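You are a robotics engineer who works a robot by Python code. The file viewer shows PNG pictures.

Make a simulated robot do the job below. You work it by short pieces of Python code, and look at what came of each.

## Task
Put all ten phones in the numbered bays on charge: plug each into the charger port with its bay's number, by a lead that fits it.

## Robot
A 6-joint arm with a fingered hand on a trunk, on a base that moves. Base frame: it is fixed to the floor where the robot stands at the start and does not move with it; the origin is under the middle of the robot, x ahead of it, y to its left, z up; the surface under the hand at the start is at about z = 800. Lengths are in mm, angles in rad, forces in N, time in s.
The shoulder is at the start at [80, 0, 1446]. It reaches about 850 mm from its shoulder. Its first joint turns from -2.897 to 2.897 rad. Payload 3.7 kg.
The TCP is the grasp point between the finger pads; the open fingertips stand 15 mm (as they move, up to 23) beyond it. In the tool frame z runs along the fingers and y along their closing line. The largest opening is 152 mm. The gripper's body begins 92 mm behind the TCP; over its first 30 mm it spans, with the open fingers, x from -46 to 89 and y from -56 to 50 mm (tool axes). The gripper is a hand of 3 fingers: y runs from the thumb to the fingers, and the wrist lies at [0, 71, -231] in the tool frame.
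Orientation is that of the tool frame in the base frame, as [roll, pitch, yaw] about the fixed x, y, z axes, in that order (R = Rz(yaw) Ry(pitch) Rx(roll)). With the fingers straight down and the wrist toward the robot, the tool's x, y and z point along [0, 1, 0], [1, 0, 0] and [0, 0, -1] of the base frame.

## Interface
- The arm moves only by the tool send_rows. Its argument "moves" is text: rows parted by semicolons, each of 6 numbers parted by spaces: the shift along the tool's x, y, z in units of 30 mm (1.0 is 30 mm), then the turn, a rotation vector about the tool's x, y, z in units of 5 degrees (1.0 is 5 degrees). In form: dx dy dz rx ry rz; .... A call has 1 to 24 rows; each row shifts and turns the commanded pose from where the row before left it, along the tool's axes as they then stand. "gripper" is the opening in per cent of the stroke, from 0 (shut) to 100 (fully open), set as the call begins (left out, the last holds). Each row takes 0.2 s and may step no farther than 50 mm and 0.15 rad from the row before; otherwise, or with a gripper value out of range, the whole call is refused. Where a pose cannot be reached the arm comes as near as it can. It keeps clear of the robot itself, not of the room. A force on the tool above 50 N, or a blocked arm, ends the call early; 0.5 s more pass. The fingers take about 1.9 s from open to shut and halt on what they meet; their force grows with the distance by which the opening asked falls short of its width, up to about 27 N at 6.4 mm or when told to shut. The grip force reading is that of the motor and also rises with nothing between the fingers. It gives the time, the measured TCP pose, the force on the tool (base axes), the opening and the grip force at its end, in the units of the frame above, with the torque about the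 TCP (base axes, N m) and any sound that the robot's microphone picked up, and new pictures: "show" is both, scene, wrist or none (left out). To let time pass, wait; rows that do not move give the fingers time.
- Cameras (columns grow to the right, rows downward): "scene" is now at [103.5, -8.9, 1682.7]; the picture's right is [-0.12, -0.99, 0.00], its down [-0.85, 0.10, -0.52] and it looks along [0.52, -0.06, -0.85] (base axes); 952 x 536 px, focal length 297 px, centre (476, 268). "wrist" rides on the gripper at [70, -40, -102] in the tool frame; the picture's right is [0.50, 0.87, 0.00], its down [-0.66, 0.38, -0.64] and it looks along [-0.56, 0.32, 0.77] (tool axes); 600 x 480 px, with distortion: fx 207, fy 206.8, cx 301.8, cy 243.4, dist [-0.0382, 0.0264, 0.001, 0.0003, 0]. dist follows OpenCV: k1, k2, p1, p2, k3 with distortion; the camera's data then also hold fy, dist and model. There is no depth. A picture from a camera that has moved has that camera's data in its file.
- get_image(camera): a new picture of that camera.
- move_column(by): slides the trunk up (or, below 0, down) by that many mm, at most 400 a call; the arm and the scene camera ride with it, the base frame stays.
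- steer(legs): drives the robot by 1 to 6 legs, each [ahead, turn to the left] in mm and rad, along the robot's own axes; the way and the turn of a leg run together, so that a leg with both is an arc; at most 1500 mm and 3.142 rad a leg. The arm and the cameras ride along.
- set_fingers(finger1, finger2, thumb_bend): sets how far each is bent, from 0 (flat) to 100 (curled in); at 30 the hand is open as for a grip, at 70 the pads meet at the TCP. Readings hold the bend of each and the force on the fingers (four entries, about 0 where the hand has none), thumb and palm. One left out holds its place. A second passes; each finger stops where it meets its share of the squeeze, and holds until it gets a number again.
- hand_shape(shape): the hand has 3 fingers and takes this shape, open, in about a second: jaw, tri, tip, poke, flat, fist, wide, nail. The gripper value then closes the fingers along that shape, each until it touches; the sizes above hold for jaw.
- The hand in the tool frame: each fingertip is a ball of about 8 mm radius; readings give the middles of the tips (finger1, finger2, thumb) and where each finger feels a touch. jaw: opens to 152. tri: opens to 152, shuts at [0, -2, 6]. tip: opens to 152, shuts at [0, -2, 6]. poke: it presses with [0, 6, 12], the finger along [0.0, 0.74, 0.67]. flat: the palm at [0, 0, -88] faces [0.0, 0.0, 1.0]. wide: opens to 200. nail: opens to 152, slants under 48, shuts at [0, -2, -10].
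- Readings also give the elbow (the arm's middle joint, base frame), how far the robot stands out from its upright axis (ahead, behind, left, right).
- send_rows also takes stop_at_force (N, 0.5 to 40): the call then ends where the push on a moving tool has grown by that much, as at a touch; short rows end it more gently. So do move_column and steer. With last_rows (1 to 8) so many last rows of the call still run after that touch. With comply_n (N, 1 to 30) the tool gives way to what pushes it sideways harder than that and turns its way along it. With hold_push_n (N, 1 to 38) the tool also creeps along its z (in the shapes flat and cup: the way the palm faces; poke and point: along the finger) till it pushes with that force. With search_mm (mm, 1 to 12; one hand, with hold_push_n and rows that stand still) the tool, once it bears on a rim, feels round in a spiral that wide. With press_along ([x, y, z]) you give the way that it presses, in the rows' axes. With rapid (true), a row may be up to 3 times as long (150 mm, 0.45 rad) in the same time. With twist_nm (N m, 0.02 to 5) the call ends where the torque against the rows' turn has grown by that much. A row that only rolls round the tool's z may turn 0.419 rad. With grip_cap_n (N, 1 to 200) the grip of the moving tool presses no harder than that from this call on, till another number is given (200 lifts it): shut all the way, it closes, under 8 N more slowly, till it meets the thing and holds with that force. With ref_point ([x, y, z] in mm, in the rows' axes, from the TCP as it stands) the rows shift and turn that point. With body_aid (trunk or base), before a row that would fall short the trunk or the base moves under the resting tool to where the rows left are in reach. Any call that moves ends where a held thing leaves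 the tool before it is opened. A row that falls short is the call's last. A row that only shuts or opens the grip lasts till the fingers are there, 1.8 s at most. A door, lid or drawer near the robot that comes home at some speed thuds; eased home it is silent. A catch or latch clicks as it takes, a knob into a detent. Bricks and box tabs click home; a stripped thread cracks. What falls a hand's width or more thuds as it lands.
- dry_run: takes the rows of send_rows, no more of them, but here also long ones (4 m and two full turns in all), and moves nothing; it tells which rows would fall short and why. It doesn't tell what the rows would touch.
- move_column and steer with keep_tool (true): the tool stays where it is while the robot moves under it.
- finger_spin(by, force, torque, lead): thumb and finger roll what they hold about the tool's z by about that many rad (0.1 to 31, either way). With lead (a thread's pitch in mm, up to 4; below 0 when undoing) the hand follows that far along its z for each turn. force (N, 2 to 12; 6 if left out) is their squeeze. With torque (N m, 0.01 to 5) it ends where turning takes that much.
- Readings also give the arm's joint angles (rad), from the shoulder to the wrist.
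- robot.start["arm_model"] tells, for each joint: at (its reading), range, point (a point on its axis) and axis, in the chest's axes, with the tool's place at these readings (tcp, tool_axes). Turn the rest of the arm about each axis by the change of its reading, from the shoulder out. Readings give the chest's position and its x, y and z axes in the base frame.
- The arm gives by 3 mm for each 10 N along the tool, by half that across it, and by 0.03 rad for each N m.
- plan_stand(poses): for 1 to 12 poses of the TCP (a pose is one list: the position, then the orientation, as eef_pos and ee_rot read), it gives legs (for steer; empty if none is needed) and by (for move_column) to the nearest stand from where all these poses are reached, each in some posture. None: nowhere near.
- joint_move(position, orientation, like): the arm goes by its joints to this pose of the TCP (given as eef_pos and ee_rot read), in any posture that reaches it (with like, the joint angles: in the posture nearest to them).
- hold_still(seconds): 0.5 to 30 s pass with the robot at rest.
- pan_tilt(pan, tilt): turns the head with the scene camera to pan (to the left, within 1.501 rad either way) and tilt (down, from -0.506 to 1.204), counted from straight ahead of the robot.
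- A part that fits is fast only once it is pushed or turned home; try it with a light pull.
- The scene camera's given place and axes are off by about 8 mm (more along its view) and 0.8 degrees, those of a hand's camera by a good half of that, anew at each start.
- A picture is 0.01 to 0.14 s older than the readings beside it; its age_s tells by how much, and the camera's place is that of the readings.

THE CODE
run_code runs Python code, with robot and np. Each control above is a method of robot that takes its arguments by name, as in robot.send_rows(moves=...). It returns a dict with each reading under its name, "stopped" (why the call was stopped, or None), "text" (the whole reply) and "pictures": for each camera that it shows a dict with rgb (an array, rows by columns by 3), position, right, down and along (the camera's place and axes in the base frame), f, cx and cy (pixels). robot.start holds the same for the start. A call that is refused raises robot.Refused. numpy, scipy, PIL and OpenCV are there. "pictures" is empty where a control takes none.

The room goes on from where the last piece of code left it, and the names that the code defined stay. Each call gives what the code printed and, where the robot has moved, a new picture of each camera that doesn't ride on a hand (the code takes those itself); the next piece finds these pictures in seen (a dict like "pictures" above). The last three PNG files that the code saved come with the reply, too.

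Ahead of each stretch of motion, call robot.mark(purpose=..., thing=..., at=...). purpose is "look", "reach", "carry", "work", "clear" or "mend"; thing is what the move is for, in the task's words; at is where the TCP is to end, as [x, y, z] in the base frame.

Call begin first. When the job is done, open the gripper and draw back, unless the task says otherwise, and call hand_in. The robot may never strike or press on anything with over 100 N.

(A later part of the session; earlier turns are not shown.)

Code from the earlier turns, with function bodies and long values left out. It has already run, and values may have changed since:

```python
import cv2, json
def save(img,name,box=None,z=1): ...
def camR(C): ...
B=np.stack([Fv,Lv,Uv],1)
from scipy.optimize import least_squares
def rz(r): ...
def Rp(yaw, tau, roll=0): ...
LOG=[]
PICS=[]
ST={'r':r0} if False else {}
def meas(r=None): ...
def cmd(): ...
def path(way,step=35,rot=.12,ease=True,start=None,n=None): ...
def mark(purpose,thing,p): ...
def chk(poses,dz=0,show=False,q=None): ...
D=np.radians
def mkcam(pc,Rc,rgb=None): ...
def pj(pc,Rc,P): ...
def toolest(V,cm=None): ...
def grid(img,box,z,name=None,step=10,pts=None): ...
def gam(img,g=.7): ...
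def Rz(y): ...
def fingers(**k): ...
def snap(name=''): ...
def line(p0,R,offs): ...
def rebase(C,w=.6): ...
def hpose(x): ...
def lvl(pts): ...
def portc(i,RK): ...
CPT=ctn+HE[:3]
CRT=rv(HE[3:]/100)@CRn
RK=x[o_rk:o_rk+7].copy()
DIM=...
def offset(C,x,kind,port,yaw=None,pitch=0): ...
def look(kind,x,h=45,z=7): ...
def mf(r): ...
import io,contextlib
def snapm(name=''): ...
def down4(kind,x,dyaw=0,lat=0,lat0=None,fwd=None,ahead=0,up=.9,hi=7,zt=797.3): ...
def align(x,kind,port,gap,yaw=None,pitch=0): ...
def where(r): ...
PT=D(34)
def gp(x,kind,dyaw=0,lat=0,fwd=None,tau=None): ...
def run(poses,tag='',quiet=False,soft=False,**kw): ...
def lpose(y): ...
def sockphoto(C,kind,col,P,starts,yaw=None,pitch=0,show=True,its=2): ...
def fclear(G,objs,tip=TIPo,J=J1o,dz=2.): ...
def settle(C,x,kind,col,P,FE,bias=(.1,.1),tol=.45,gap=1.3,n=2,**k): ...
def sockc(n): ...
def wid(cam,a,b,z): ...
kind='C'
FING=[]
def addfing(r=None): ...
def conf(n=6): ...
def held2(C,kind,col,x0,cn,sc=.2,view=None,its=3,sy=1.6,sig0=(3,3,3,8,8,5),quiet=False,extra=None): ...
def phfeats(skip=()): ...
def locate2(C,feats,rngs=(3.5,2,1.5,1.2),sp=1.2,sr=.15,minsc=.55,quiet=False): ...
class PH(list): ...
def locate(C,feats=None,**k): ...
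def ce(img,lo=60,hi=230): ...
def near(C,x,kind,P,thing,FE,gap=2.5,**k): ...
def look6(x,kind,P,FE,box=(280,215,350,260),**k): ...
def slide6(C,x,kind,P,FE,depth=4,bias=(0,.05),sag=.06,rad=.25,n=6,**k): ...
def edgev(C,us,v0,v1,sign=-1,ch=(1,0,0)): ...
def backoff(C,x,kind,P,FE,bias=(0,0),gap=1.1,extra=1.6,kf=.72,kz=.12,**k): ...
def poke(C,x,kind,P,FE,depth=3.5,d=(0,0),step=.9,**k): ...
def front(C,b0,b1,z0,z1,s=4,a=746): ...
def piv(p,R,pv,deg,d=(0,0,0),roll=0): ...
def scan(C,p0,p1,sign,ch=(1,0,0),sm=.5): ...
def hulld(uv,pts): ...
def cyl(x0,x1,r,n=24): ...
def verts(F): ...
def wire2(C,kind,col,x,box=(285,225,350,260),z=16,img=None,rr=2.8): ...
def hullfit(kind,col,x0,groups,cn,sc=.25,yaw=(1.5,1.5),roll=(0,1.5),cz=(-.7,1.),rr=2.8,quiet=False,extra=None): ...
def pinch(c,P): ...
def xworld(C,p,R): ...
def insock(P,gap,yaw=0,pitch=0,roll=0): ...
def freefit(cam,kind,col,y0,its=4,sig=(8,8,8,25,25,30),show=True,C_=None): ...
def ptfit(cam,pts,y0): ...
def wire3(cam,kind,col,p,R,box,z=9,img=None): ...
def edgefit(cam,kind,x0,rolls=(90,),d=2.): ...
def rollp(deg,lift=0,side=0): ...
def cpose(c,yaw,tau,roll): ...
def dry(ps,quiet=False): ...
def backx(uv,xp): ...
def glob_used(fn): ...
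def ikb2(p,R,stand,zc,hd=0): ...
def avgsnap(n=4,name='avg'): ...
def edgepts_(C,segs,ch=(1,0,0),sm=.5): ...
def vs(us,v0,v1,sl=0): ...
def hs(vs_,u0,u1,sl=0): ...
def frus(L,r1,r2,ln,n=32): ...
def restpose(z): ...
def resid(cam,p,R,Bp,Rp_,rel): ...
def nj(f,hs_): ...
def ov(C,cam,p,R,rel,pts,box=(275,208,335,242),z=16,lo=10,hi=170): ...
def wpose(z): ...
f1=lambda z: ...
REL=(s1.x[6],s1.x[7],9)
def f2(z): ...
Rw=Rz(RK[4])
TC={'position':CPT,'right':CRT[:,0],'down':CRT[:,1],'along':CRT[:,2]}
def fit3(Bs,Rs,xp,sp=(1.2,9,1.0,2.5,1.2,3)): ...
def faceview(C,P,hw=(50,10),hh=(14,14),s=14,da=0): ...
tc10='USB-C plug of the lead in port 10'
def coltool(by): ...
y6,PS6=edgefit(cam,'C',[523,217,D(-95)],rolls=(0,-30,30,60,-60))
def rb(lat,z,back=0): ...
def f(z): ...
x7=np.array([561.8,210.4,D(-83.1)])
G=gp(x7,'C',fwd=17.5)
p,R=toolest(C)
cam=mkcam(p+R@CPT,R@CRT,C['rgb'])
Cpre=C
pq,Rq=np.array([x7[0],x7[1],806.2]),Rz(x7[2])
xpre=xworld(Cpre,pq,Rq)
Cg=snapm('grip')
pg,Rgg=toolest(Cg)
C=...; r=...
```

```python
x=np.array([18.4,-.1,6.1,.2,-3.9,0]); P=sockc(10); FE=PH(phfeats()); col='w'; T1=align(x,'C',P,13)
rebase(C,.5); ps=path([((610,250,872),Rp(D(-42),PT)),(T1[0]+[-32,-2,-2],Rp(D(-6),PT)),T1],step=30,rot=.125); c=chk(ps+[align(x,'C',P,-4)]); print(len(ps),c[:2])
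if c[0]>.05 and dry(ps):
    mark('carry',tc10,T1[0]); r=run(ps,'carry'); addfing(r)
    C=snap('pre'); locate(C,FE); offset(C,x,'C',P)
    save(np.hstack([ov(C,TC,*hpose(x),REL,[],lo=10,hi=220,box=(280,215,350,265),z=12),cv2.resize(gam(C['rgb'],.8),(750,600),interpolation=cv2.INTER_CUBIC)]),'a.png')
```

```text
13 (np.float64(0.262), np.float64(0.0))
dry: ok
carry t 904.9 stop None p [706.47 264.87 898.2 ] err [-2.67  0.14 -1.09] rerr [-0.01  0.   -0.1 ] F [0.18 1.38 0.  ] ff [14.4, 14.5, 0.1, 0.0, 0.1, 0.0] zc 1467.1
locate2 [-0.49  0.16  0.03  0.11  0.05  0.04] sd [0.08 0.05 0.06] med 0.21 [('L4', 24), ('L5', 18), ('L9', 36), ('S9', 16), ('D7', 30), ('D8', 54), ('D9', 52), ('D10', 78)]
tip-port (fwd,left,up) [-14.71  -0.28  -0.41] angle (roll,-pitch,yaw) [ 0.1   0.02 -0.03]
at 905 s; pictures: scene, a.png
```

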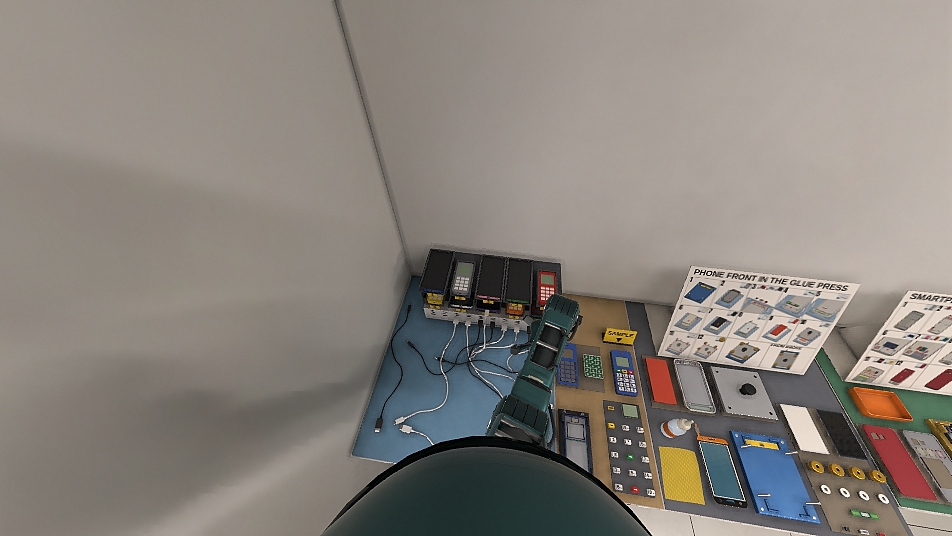

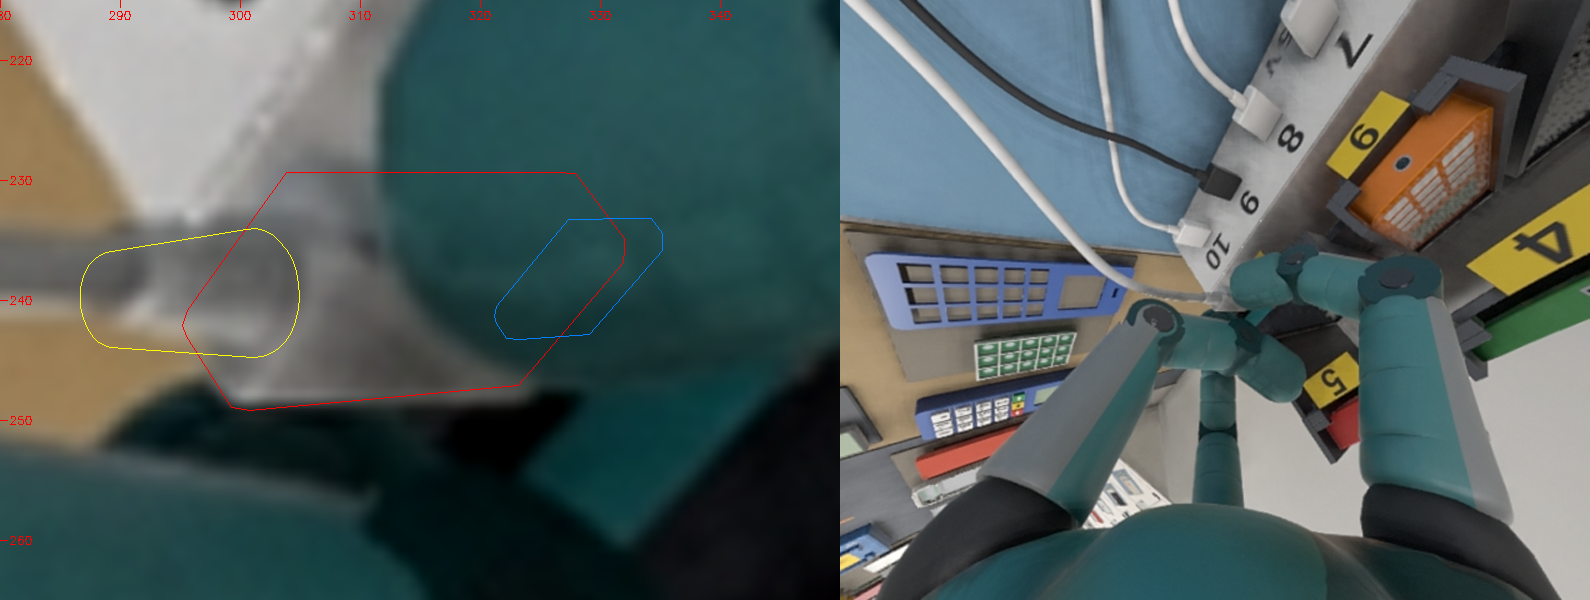

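```python
cam=C['cam']; ims=[]
for n,cl in ((8,'w'),(9,'k'),(10,'w')):
    Pn=portc(n,RK); uv=pj(cam['position'],camR(cam),np.array([Pn-Rw[:,0]*12]))[0]; box=(int(uv[0])-30,int(uv[1])-28,int(uv[0])+30,int(uv[1])+28)
    ims.append(wire3(cam,'A',cl,*insock(Pn,.3),box,z=9))
    with contextlib.redirect_stdout(io.StringIO()): yy,_=sockphoto(C,'A',cl,Pn,[[.5,0,0,0,0,0],[3,0,2,0,0,0]],show=False)
    print(n,np.round(yy,2))
save(np.hstack(ims),'b.png')
save(grid(ce(C['rgb'],40,190),(282,222,332,256),22),'a.png')
```

```text
8 [ 0.8  -0.53 -0.19  0.06  0.03 -1.27]
9 [ 0.3   0.8   3.59  0.23  0.15 -1.23]
10 [ 1.1  -1.59  1.48  0.11  0.02  0.4 ]
at 905 s; pictures: b.png, a.png
```

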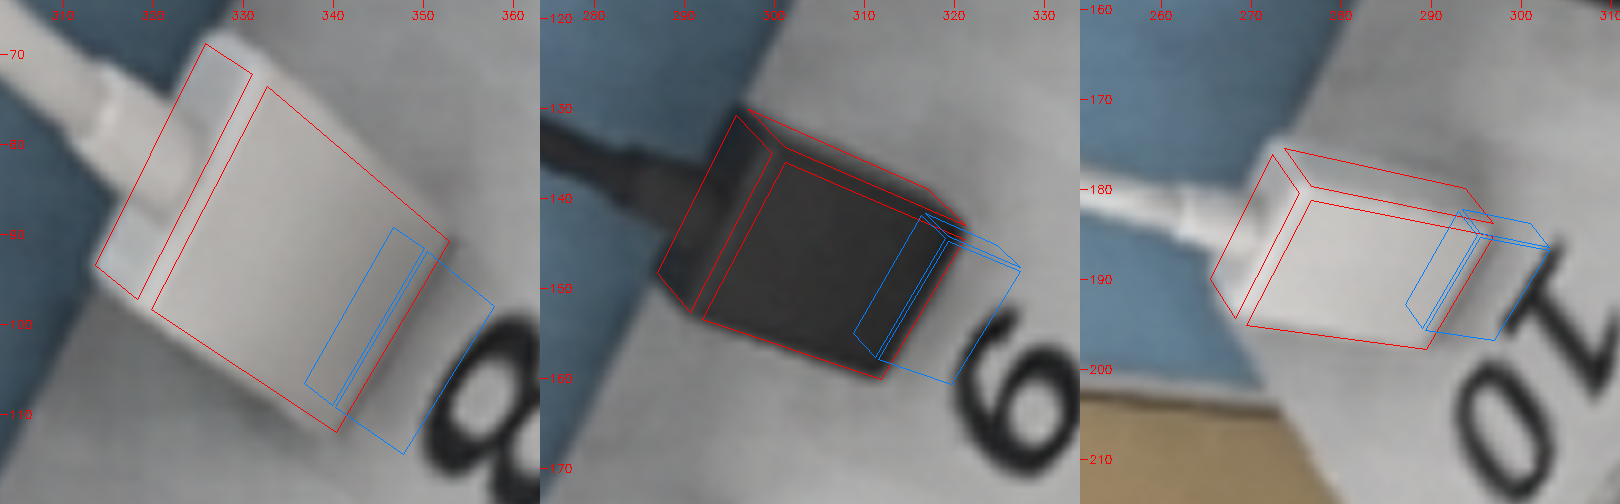

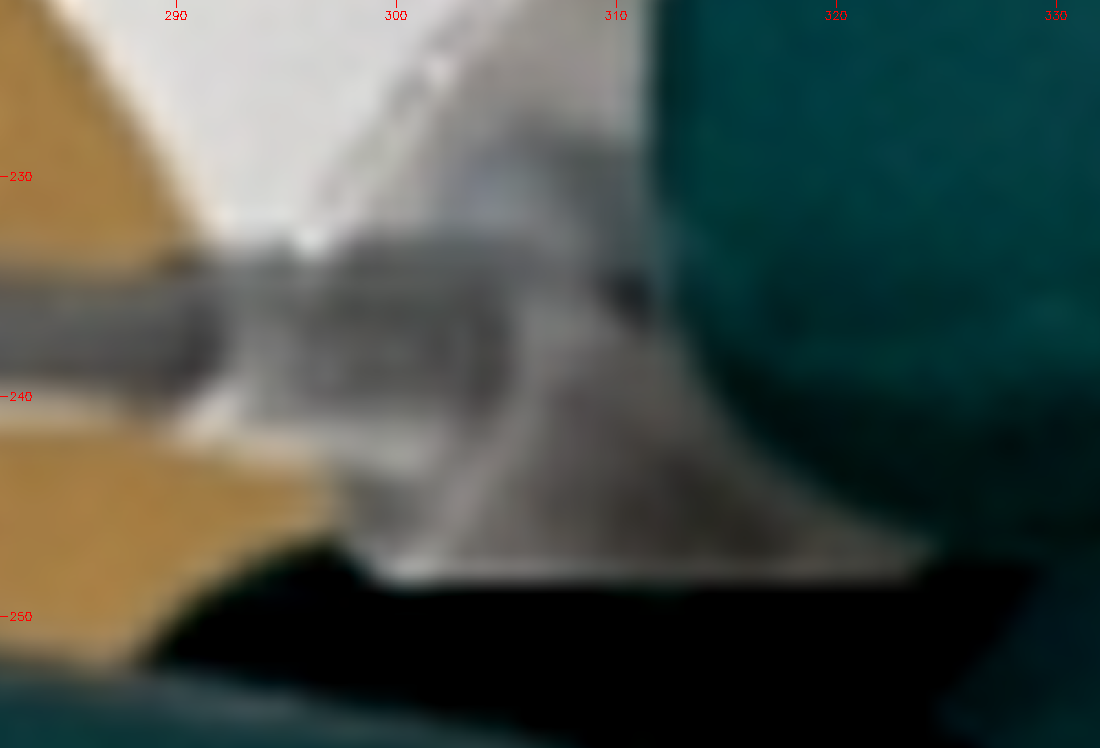

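```python
Bs=np.vstack([edgepts_(C,vs([301,304,307,310,313,316,319,322],251,246.5,0)),edgepts_(C,vs([307,309,310.5],231,225.5,.2))]); 
Rs_=np.vstack([edgepts_(C,vs([292,294,296],245,240.5,.25),ch=(-.3,0,1)),edgepts_(C,vs([293.5,295,297],236,230.5,-.1))])
def fitn(Bs,Rs,xp,kind='C',sp=(.5,.4,.5,2,4,2.5),cn=None,VBk=None,quiet=False):
    # plug in the nail pinch: turns about the contact point cn (level frame), which stays put
    cn=conf()[0] if cn is None else cn; c0=lpose(xp)[1].T@(cn-xp[:3])
    def f(z):
        p,R=hpose(z[:6]); c=lpose(z[:6])[1].T@(cn-z[:3]); return np.r_[(resid(TC,p,R,Bs,Rs,REL)-z[6])/.25,(c-c0)/sp[:3],(z[3:6]-xp[3:])/sp[3:],(z[6]-.1)/.15]
    so=least_squares(f,np.r_[xp,.1],jac=nj(f,[.1,.1,.1,.3,.3,.3,.02]),x_scale=[1,1,1,3,3,3,.2]); z=so.x; Cv=np.linalg.inv(so.jac.T@so.jac)
    tip=lambda z:lpose(z[:6])[0]+lpose(z[:6])[1][:,0]*DIM[kind][3]; Jt=np.array([(tip(z+e*.01)-tip(z))/.01 for e in np.eye(7)]).T
    print(z.round(2),'tip',tip(z).round(2),np.sqrt(np.diag(Jt@Cv@Jt.T)).round(2),'was',tip(xp).round(2),(so.fun[:len(Bs)+len(Rs)]*.25).round(1)); return z[:6]
x2=fitn(Bs,Rs_,x); offset(C,x2,'C',P); print(conf())
save(ov(C,TC,*hpose(x2),REL,np.vstack([Bs,Rs_]),lo=20,hi=200,box=(282,222,342,256),z=18),'a.png')
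```

```text
[18.54 -0.19  6.96 -1.2  -0.64 -3.08  0.26] tip [24.84 -0.32  6.89] [0.45 0.66 0.6 ] was [24.69 -0.08  5.67] [-0.1 -0.  -0.  -0.   0.   0.   0.1  0.1  0.5  0.1 -0.  -0.2  0.3  0.   0.1  0.  -0.3]
tip-port (fwd,left,up) [-14.64  -0.53   0.81] angle (roll,-pitch,yaw) [-2.92 -3.2  -1.51]
(array([6.4 , 0.16, 7.03]), np.float64(0.165))
at 905 s; pictures: a.png
```

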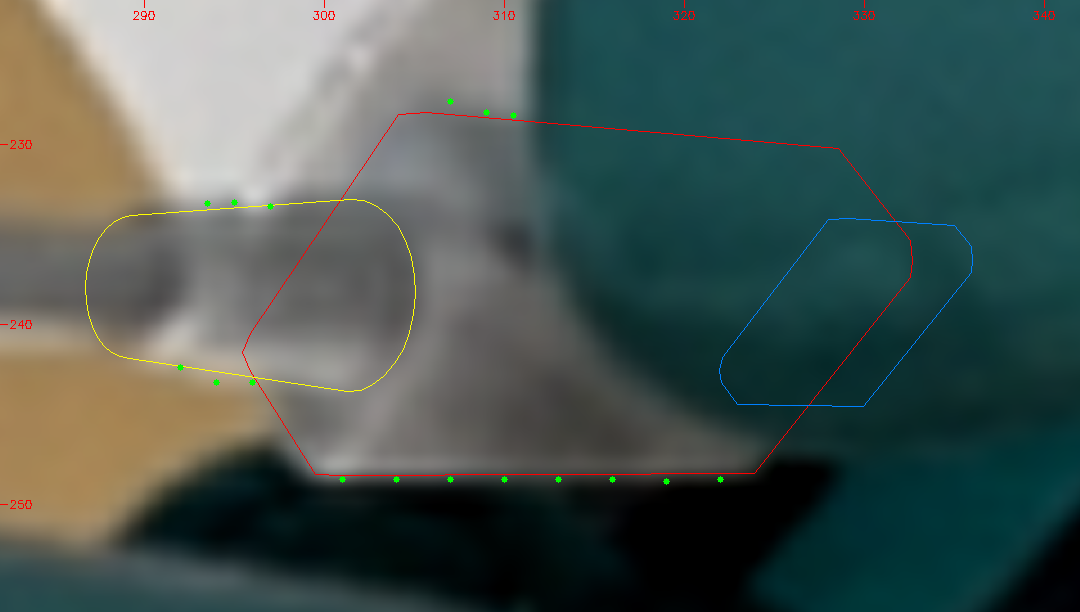

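```python
x=np.array([18.5,-.2,6.95,-1.2,-.7,-1.5])
C=near(C,x,'C',P,tc10,FE,gap=2.2); C,ok=settle(C,x,'C',col,P,FE,bias=(0,0),tol=.5,gap=1.6); Cn=C; print(ok)
if ok:
    C=poke(C,x,'C',P,FE,depth=3.6)
    save(np.vstack([ov(c,TC,*hpose(x),REL,[],lo=10,hi=200,box=(282,220,352,258),z=14) for c in (Cn,C)]),'a.png')
```

```text
locate2 [0.53 0.61 0.29 0.05 0.08 0.09] sd [0.07 0.04 0.05] med 0.22 [('L4', 22), ('L5', 18), ('L9', 36), ('S9', 16), ('L10', 6), ('D7', 30), ('D8', 54), ('D9', 52), ('D10', 78)]
tip-port (fwd,left,up) [-0.54 -0.12 -0.28] angle (roll,-pitch,yaw) [-0.03  0.14 -0.01]
True
F [-3.12  0.23  0.19] T [-0.02 -0.02  0.06] acts at y,z [19.  8.]
None
locate2 [ 0.22  0.52 -0.61  0.03  0.06  0.08] sd [0.07 0.04 0.05] med 0.22 [('L4', 21), ('L5', 19), ('L9', 36), ('S9', 16), ('L10', 14), ('D7', 30), ('D8', 54), ('D9', 52), ('D10', 78)]
tip-port (fwd,left,up) [ 2.08  0.08 -0.43] angle (roll,-pitch,yaw) [-0.02  0.27  0.04]
touch [array([6.3, 6.4, 7.1]), array([ 6.2, -6.9,  7.1])] tips [array([ 2. , 14.2, 12. ]), array([  0.2, -13. ,  12.9])] [16.5, 16.0]
at 908 s; pictures: scene, a.png
```

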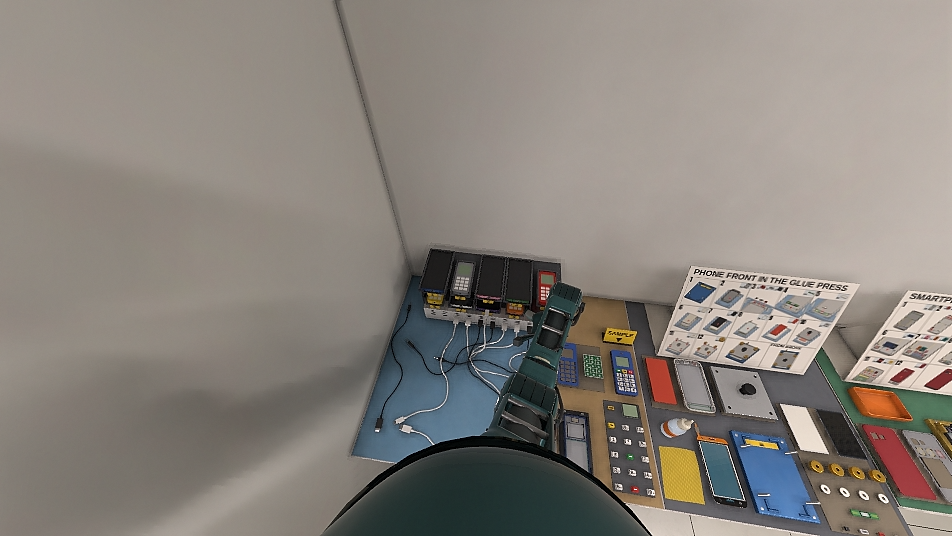

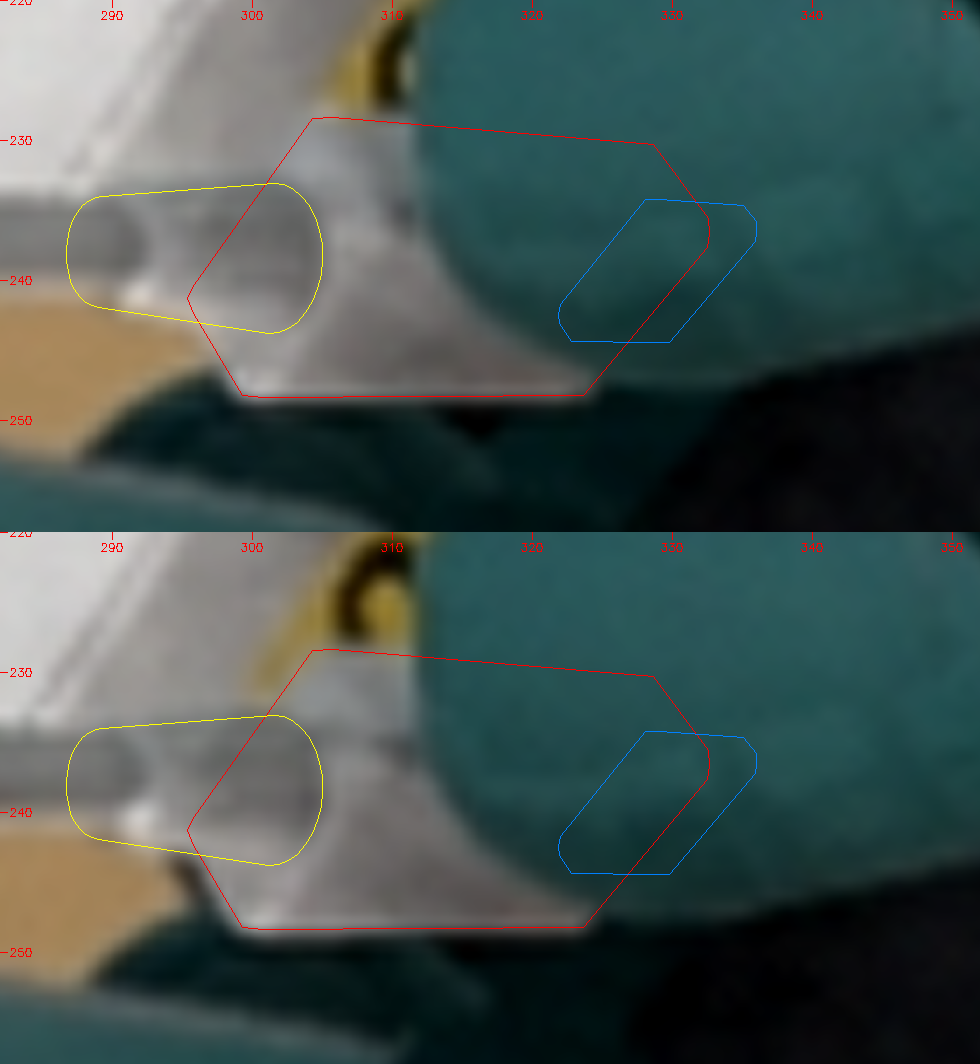

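```python
rows=[]
for r in LOG:
    r=r if isinstance(r,dict) else r[-1]
    try: p,R=meas(r)
    except Exception: continue
    if p[0]>700 and p[2]>885 and p[2]<915 and abs(p[1]-428)<15 and r['t']<850 and r.get('touch'):
        print(r['t'],p.round(1),round(float(np.degrees(np.arcsin(R[2,1]))),1),mf(r),r['finger forces'][:2],[q.tolist() for q in lvl(r['touch'][:2])],[q.tolist() for q in lvl(r['fingertips'][:2])],r['bend'][:2],r['stopped'] and 'STOP',r.get('heard'))
```

```text
689.7 [709.5 428.5 897.5] 32.9 [ 0.36 -0.03 -0.5 ] [13.1, 13.1] [[6.8, 5.5, 5.3], [6.2, -7.0, 6.1]] [[1.5, 13.6, 12.3], [2.2, -13.4, 11.9]] [72.0, 72.0] None None
691.0 [716.3 428.2 898.4] 32.3 [ 0.8  -0.11  0.1 ] [13.0, 13.0] [[7.1, 4.9, 6.1], [7.1, -7.2, 6.3]] [[1.5, 13.6, 12.3], [2.2, -13.4, 11.9]] [72.0, 72.0] None None
691.8 [716.9 429.2 899.5] 32.3 [ 0.36 -1.17  0.  ] [13.0, 13.1] [[7.0, 4.5, 6.3], [6.6, -7.2, 5.9]] [[1.5, 13.6, 12.3], [2.2, -13.4, 11.9]] [72.0, 72.0] None None
692.5 [719.3 430.8 898.6] 32.3 [-0.53 -0.85  0.8 ] [13.4, 13.2] [[8.0, 5.3, 6.5], [7.1, -7.1, 6.7]] [[1.5, 13.6, 12.3], [2.2, -13.4, 11.9]] [72.0, 72.0] None None
694.9 [720.9 429.  902. ] 32.2 [-3.84  0.29  0.3 ] [14.7, 14.9] [[7.2, 5.3, 6.1], [6.8, -7.9, 6.0]] [[0.9, 11.3, 12.3], [2.2, -13.4, 11.9]] [72.0, 72.0] None None
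696.2 [717.7 429.2 900.3] 32.3 [0.42 0.05 0.4 ] [12.9, 13.1] [[7.1, 4.8, 6.4], [7.2, -7.0, 6.3]] [[0.9, 11.3, 12.3], [2.2, -13.4, 11.9]] [72.0, 72.0] None None
698.1 [721.3 430.5 899.6] 32.2 [-4.85 -0.11  0.75] [14.9, 15.2] [[6.4, 4.4, 6.8], [7.1, -6.5, 6.4]] [[0.9, 11.3, 12.3], [2.2, -13.4, 11.9]] [72.0, 72.0] None None
698.6 [721.4 430.4 899.6] 32.3 [-4.52 -0.48  0.06] [15.0, 15.3] [[6.9, 4.8, 6.4], [6.5, -6.9, 6.2]] [[0.9, 11.3, 12.3], [2.2, -13.4, 11.9]] [72.0, 72.0] None None
700.7 [714.2 429.4 898.1] 23.8 [1.09 0.42 0.1 ] [12.2, 12.3] [[5.8, 5.1, 5.5], [6.1, -6.2, 5.7]] [[0.5, 10.4, 11.9], [2.2, -13.4, 11.9]] [73.0, 72.0] None None
702.2 [718.8 428.3 898.5] 22.7 [-0.68 -0.23  0.  ] [12.4, 12.7] [[4.9, 5.6, 5.3], [6.4, -7.3, 5.5]] [[0.5, 10.4, 11.9], [2.2, -13.4, 11.9]] [73.0, 72.0] None None
703.9 [721.1 428.7 896.2] 22.6 [-4.2  -0.77  0.06] [14.0, 14.7] [[4.6, 4.1, 6.2], [7.5, -8.6, 4.8]] [[-0.1, 10.4, 12.0], [2.9, -14.6, 10.3]] [74.0, 71.0] None None
705.6 [722.2 428.9 900.7] 25.4 [-3.87 -0.26 -1.23] [14.6, 16.4] [[4.2, 3.9, 6.6], [6.6, -9.0, 6.5]] [[-0.1, 10.4, 12.0], [2.9, -14.6, 10.3]] [74.0, 71.0] None None
708.1 [731.9 429.6 901.9] 30.1 [-1.28  0.23 -0.41] [9.7, 9.4] [[-1.7, -1.1, 12.1], [6.8, -4.7, 4.0]] [[-6.7, 3.5, 16.1], [2.0, -11.8, 10.0]] [79.0, 72.0] None None
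at 908 s; pictures: none, as the robot has not moved
```

```python
def step_in(d,tag='in',dy=0,dz=0,n=None):
    p,R=cmd(); n=n or max(1,int(np.ceil(abs(d)/1.0))); L=[np.array([d,dy,dz])*s for s in np.linspace(0,1,n+1)[1:]]; L+=[L[-1]]*3
    r=run(line(p,R,[Rw@q for q in L]),tag,quiet=True); where(r); print(r.get('heard'),r['finger forces'][:2],r['bend'][:2],lvl(r['touch'][:2]),lvl(r['fingertips'][:2]))
    C=snapm(tag); locate(C,FE,quiet=True); offset(C,x,kind,P); return C
kind='C'; C1=C; C=step_in(2.4,dz=.6)
save(np.vstack([ov(c,TC,*hpose(x),REL,[],lo=10,hi=200,box=(282,220,352,258),z=14) for c in (C1,C)]),'a.png')
```

```text
F [-4.9  -0.18 -0.02] T [ 0.01 -0.05 -0.02] acts at y,z [-4. 10.]
None [16.9, 17.2] [72.0, 73.0] [array([6.2, 7.6, 7. ]), array([ 6.4, -4.9,  7.1])] [array([ 2. , 14.2, 12. ]), array([  0.2, -13. ,  12.9])]
tip-port (fwd,left,up) [ 2.62  0.13 -0.23] angle (roll,-pitch,yaw) [-0.03  0.29 -0.05]
at 909 s; pictures: scene, a.png
```

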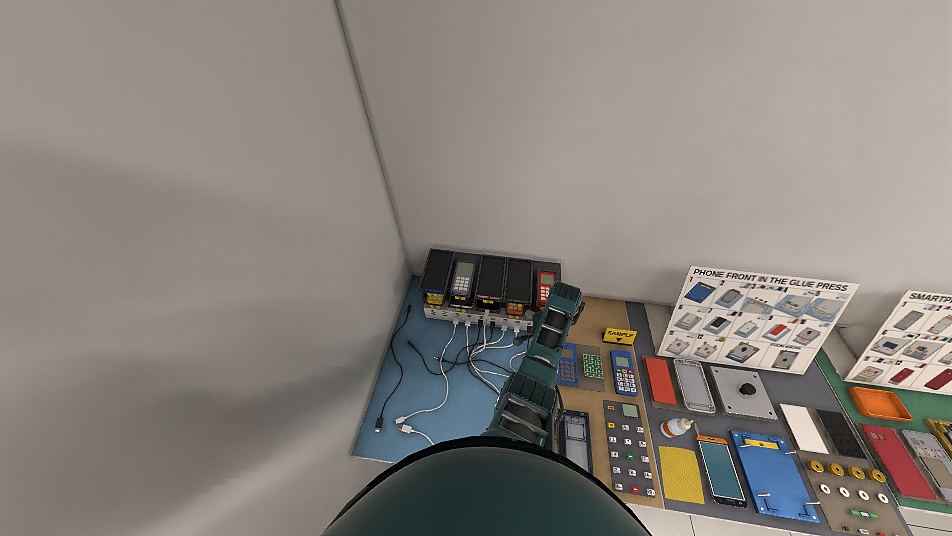

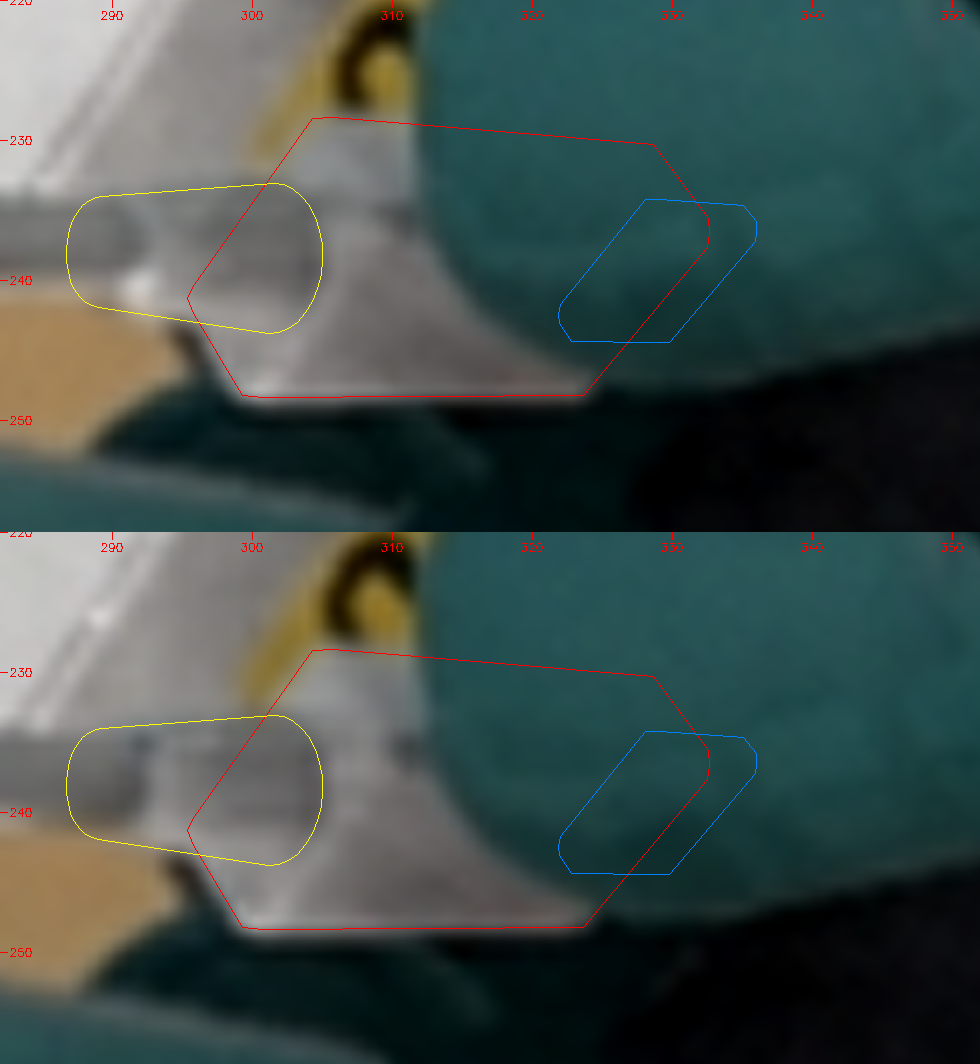

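```python
C1=C; C=step_in(2.0,dz=.25)
save(np.vstack([ov(c,TC,*hpose(x),REL,[],lo=10,hi=200,box=(282,220,352,258),z=14) for c in (C1,C)]),'a.png')
```

```text
F [-7.07 -1.48 -0.25] T [-0.   -0.05  0.02] acts at y,z [3. 7.]
None [17.2, 18.6] [72.0, 73.0] [array([6.3, 6.4, 6.5]), array([ 5.7, -4.6,  8.3])] [array([ 2. , 14.2, 12. ]), array([  0.2, -13. ,  12.9])]
tip-port (fwd,left,up) [3.54 0.41 0.17] angle (roll,-pitch,yaw) [ 0.    0.45 -0.11]
at 910 s; pictures: scene, a.png
```

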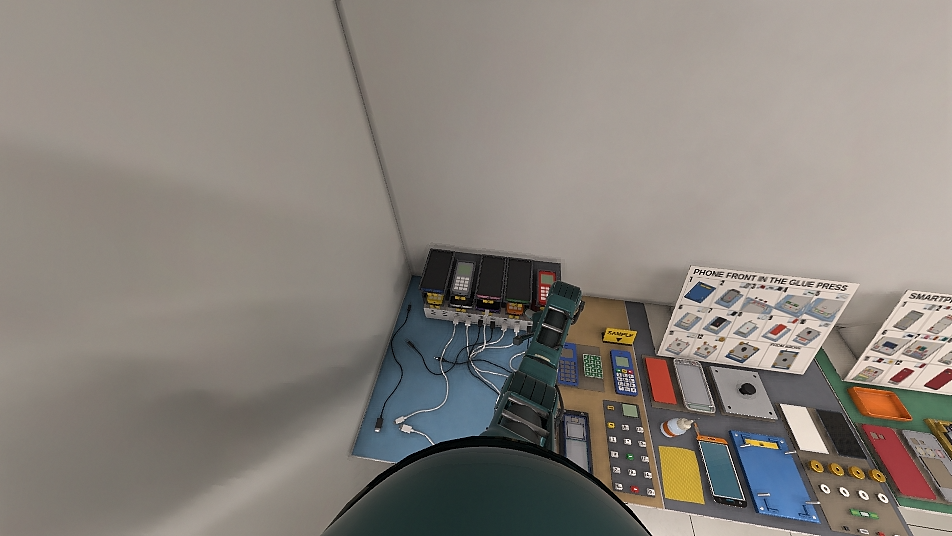

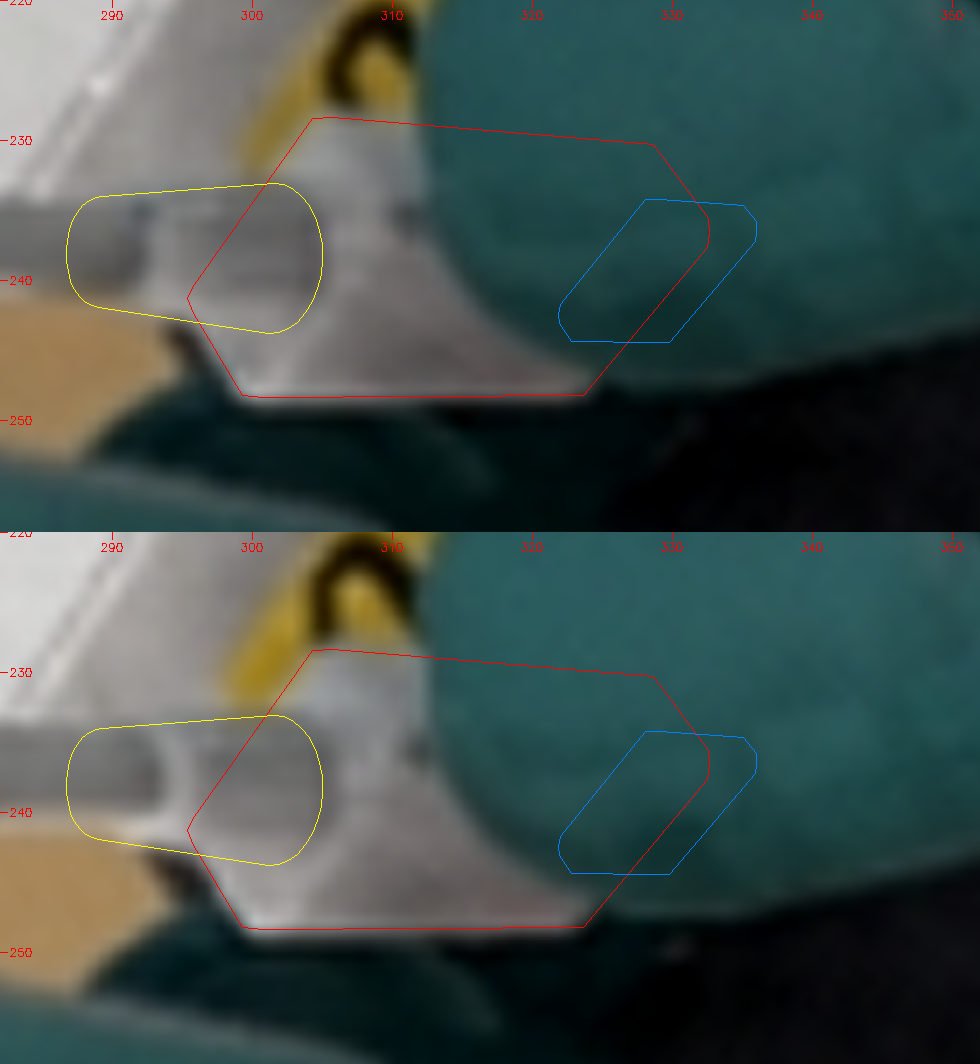

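```python
C1=C; C=step_in(1.4,dy=-1.3,dz=-.1,n=2)
save(np.vstack([ov(c,TC,*hpose(x),REL,[],lo=10,hi=200,box=(282,220,352,258),z=14) for c in (C1,C)]),'a.png')
```

```text
F [-7.93  1.35  0.41] T [-0.01 -0.07  0.02] acts at y,z [3. 8.]
None [18.8, 17.7] [72.0, 73.0] [array([6.3, 7. , 7.3]), array([ 5.1, -4.8,  7.7])] [array([ 2. , 14.2, 12. ]), array([  0.2, -13. ,  12.9])]
tip-port (fwd,left,up) [ 5.04 -0.18  0.43] angle (roll,-pitch,yaw) [0.06 0.47 0.1 ]
at 912 s; pictures: scene, a.png
```

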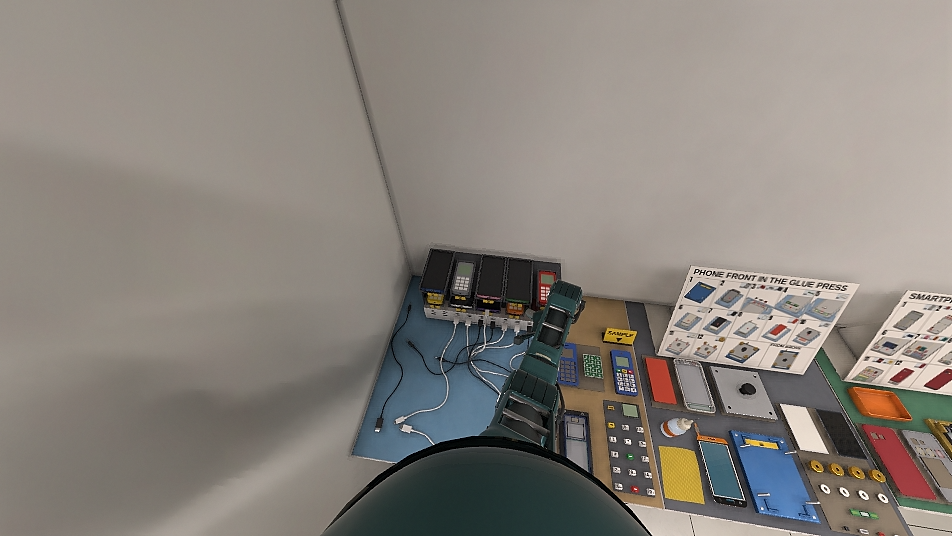

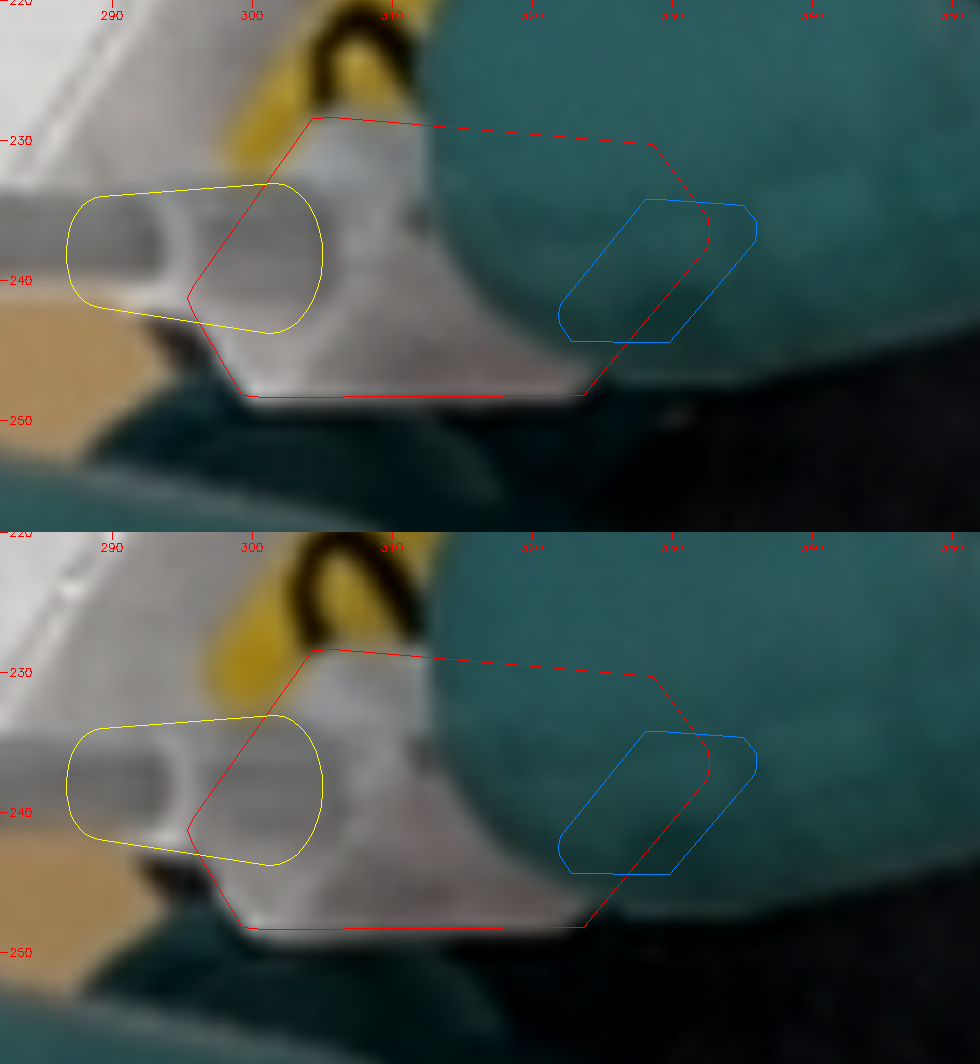

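```python
C1=C; C=step_in(1.6,dy=.6,dz=-.2,n=2)
save(np.vstack([ov(c,TC,*hpose(x),REL,[],lo=10,hi=200,box=(282,220,352,258),z=14) for c in (C1,C)]),'a.png')
```

```text
F [-8.99  0.98  0.38] T [ 0.04 -0.09  0.06] acts at y,z [ 7. 11.]
None [18.1, 18.3] [72.0, 73.0] [array([6.4, 6.7, 6.9]), array([ 4.9, -4.4,  8.4])] [array([ 2. , 14.2, 12. ]), array([  0.5, -11.3,  13.5])]
tip-port (fwd,left,up) [6.16 0.36 0.03] angle (roll,-pitch,yaw) [0.09 0.43 0.09]
at 913 s; pictures: scene, a.png
```

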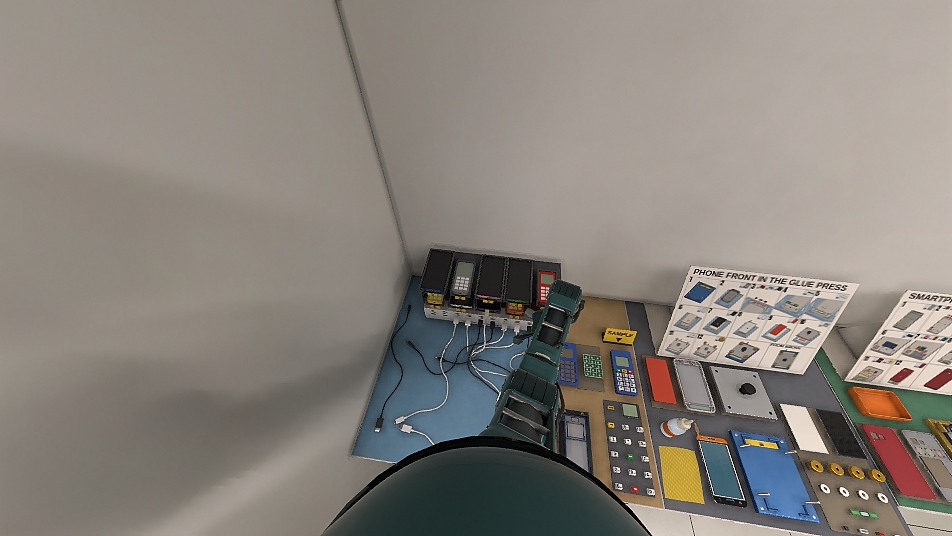

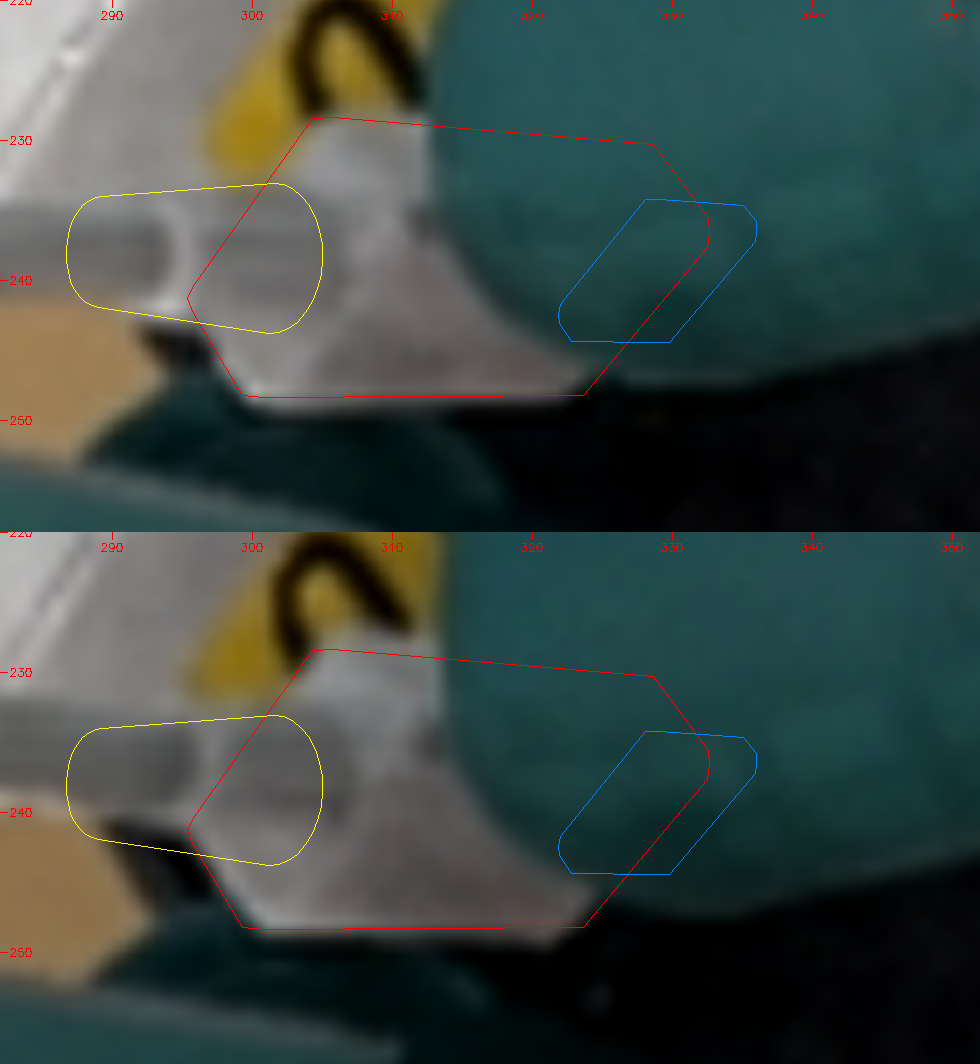

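```python
Ca=avgsnap(3); Cc=dict(C); Cc['rgb']=(Ca['rgbs']*3+C['rgb'])/4
save(grid(ce(Cc['rgb'],10,150),(284,220,334,256),22),'a.png')
```

```text
noise 1.1621143666117106
at 913 s; pictures: a.png
```

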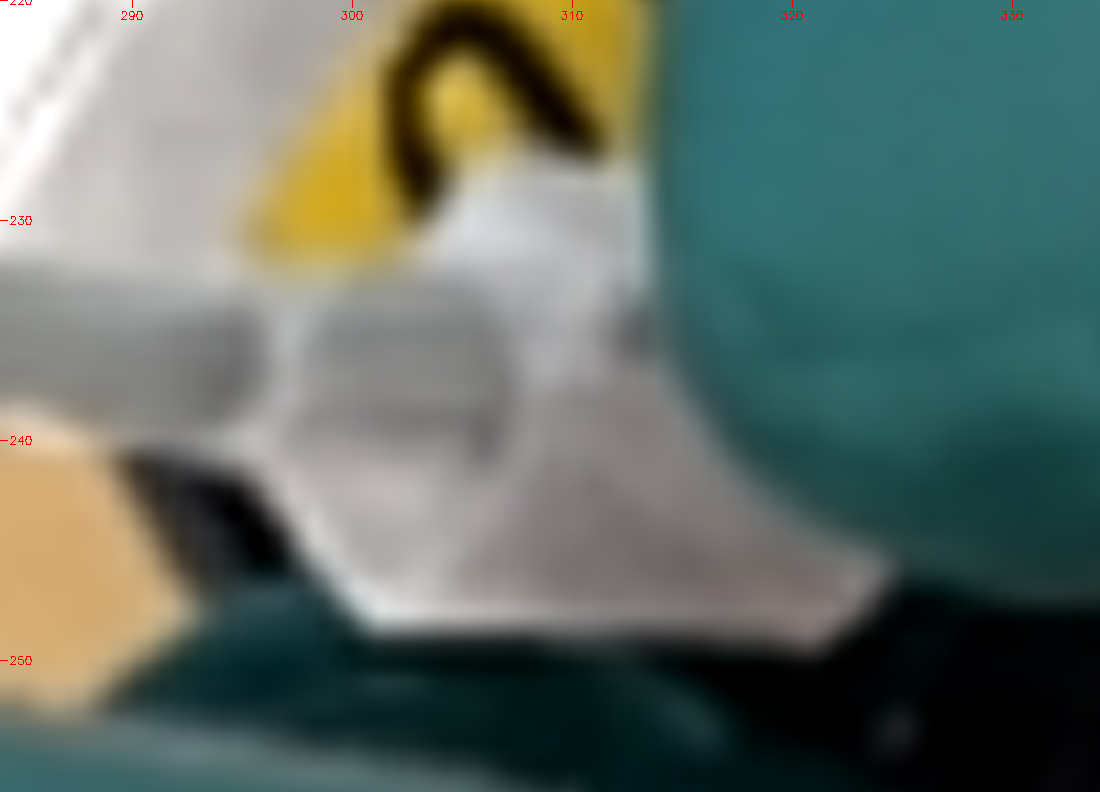

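```python
Bs=np.vstack([edgepts_(Cc,vs([303,306,309,312,315,318,320],251.5,246.5,0.03)),edgepts_(Cc,vs([309.5,311],224.5,229,.1)),edgepts_(Cc,hs([243.5,245,246.5],293.5,299,.8)),edgepts_(Cc,hs([246.5,247.5,248.5],327,321.5,-.9)),edgepts_(Cc,hs([229,230],302,307,-.6),ch=(0,0,1))])
Rs_=np.vstack([edgepts_(Cc,vs([297,299,301],230,235,0),ch=(-.5,0,1))])
cn=np.array([5.7,1.15,7.6]); c0=np.array([-12.1,0,0])
def fitw(Bs,Rs,xp,cn,c0,sc=(.8,.5,.8),sa=(10,10,6)):
    def f(z):
        p,R=hpose(z[:6]); c=lpose(z[:6])[1].T@(cn-z[:3]); return np.r_[(resid(TC,p,R,Bs,Rs,REL)-z[6])/.25,(c-c0)/sc,(z[3:6]-xp[3:])/sa,(z[6]-.25)/.15]
    so=least_squares(f,np.r_[xp,.2],jac=nj(f,[.1,.1,.1,.3,.3,.3,.02]),x_scale=[1,1,1,3,3,3,.2]); z=so.x; print(z.round(2),np.sqrt(np.diag(np.linalg.inv(so.jac.T@so.jac))).round(1),(so.fun).round(1)); return z[:6]
xs=fitw(Bs,Rs_,np.array([17.5,-.5,6.9,-8,-2,0]),cn,c0); offset(C,xs,'C',P)
save(ov(Cc,TC,*hpose(xs),REL,np.vstack([Bs,Rs_]),lo=10,hi=150,box=(284,220,340,256),z=18),'a.png')
```

```text
[17.12 -0.93  6.93 -9.22 -4.55 -4.96  0.38] [0.5 0.4 0.3 0.6 0.6 1.7 0.1] [ 0.9  0.5  0.2 -0.9 -0.8  0.   0.6  0.1 -0.2 -0.   1.  -0.5 -0.4  0.4 -0.   0.4 -0.8 -0.3  0.5  0.8  0.6  0.5 -0.3 -0.1 -0.3 -0.8  0.8]
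tip-port (fwd,left,up) [ 4.72 -1.26 -0.46] angle (roll,-pitch,yaw) [-3.03  4.72 -7.69]
at 913 s; pictures: a.png
```

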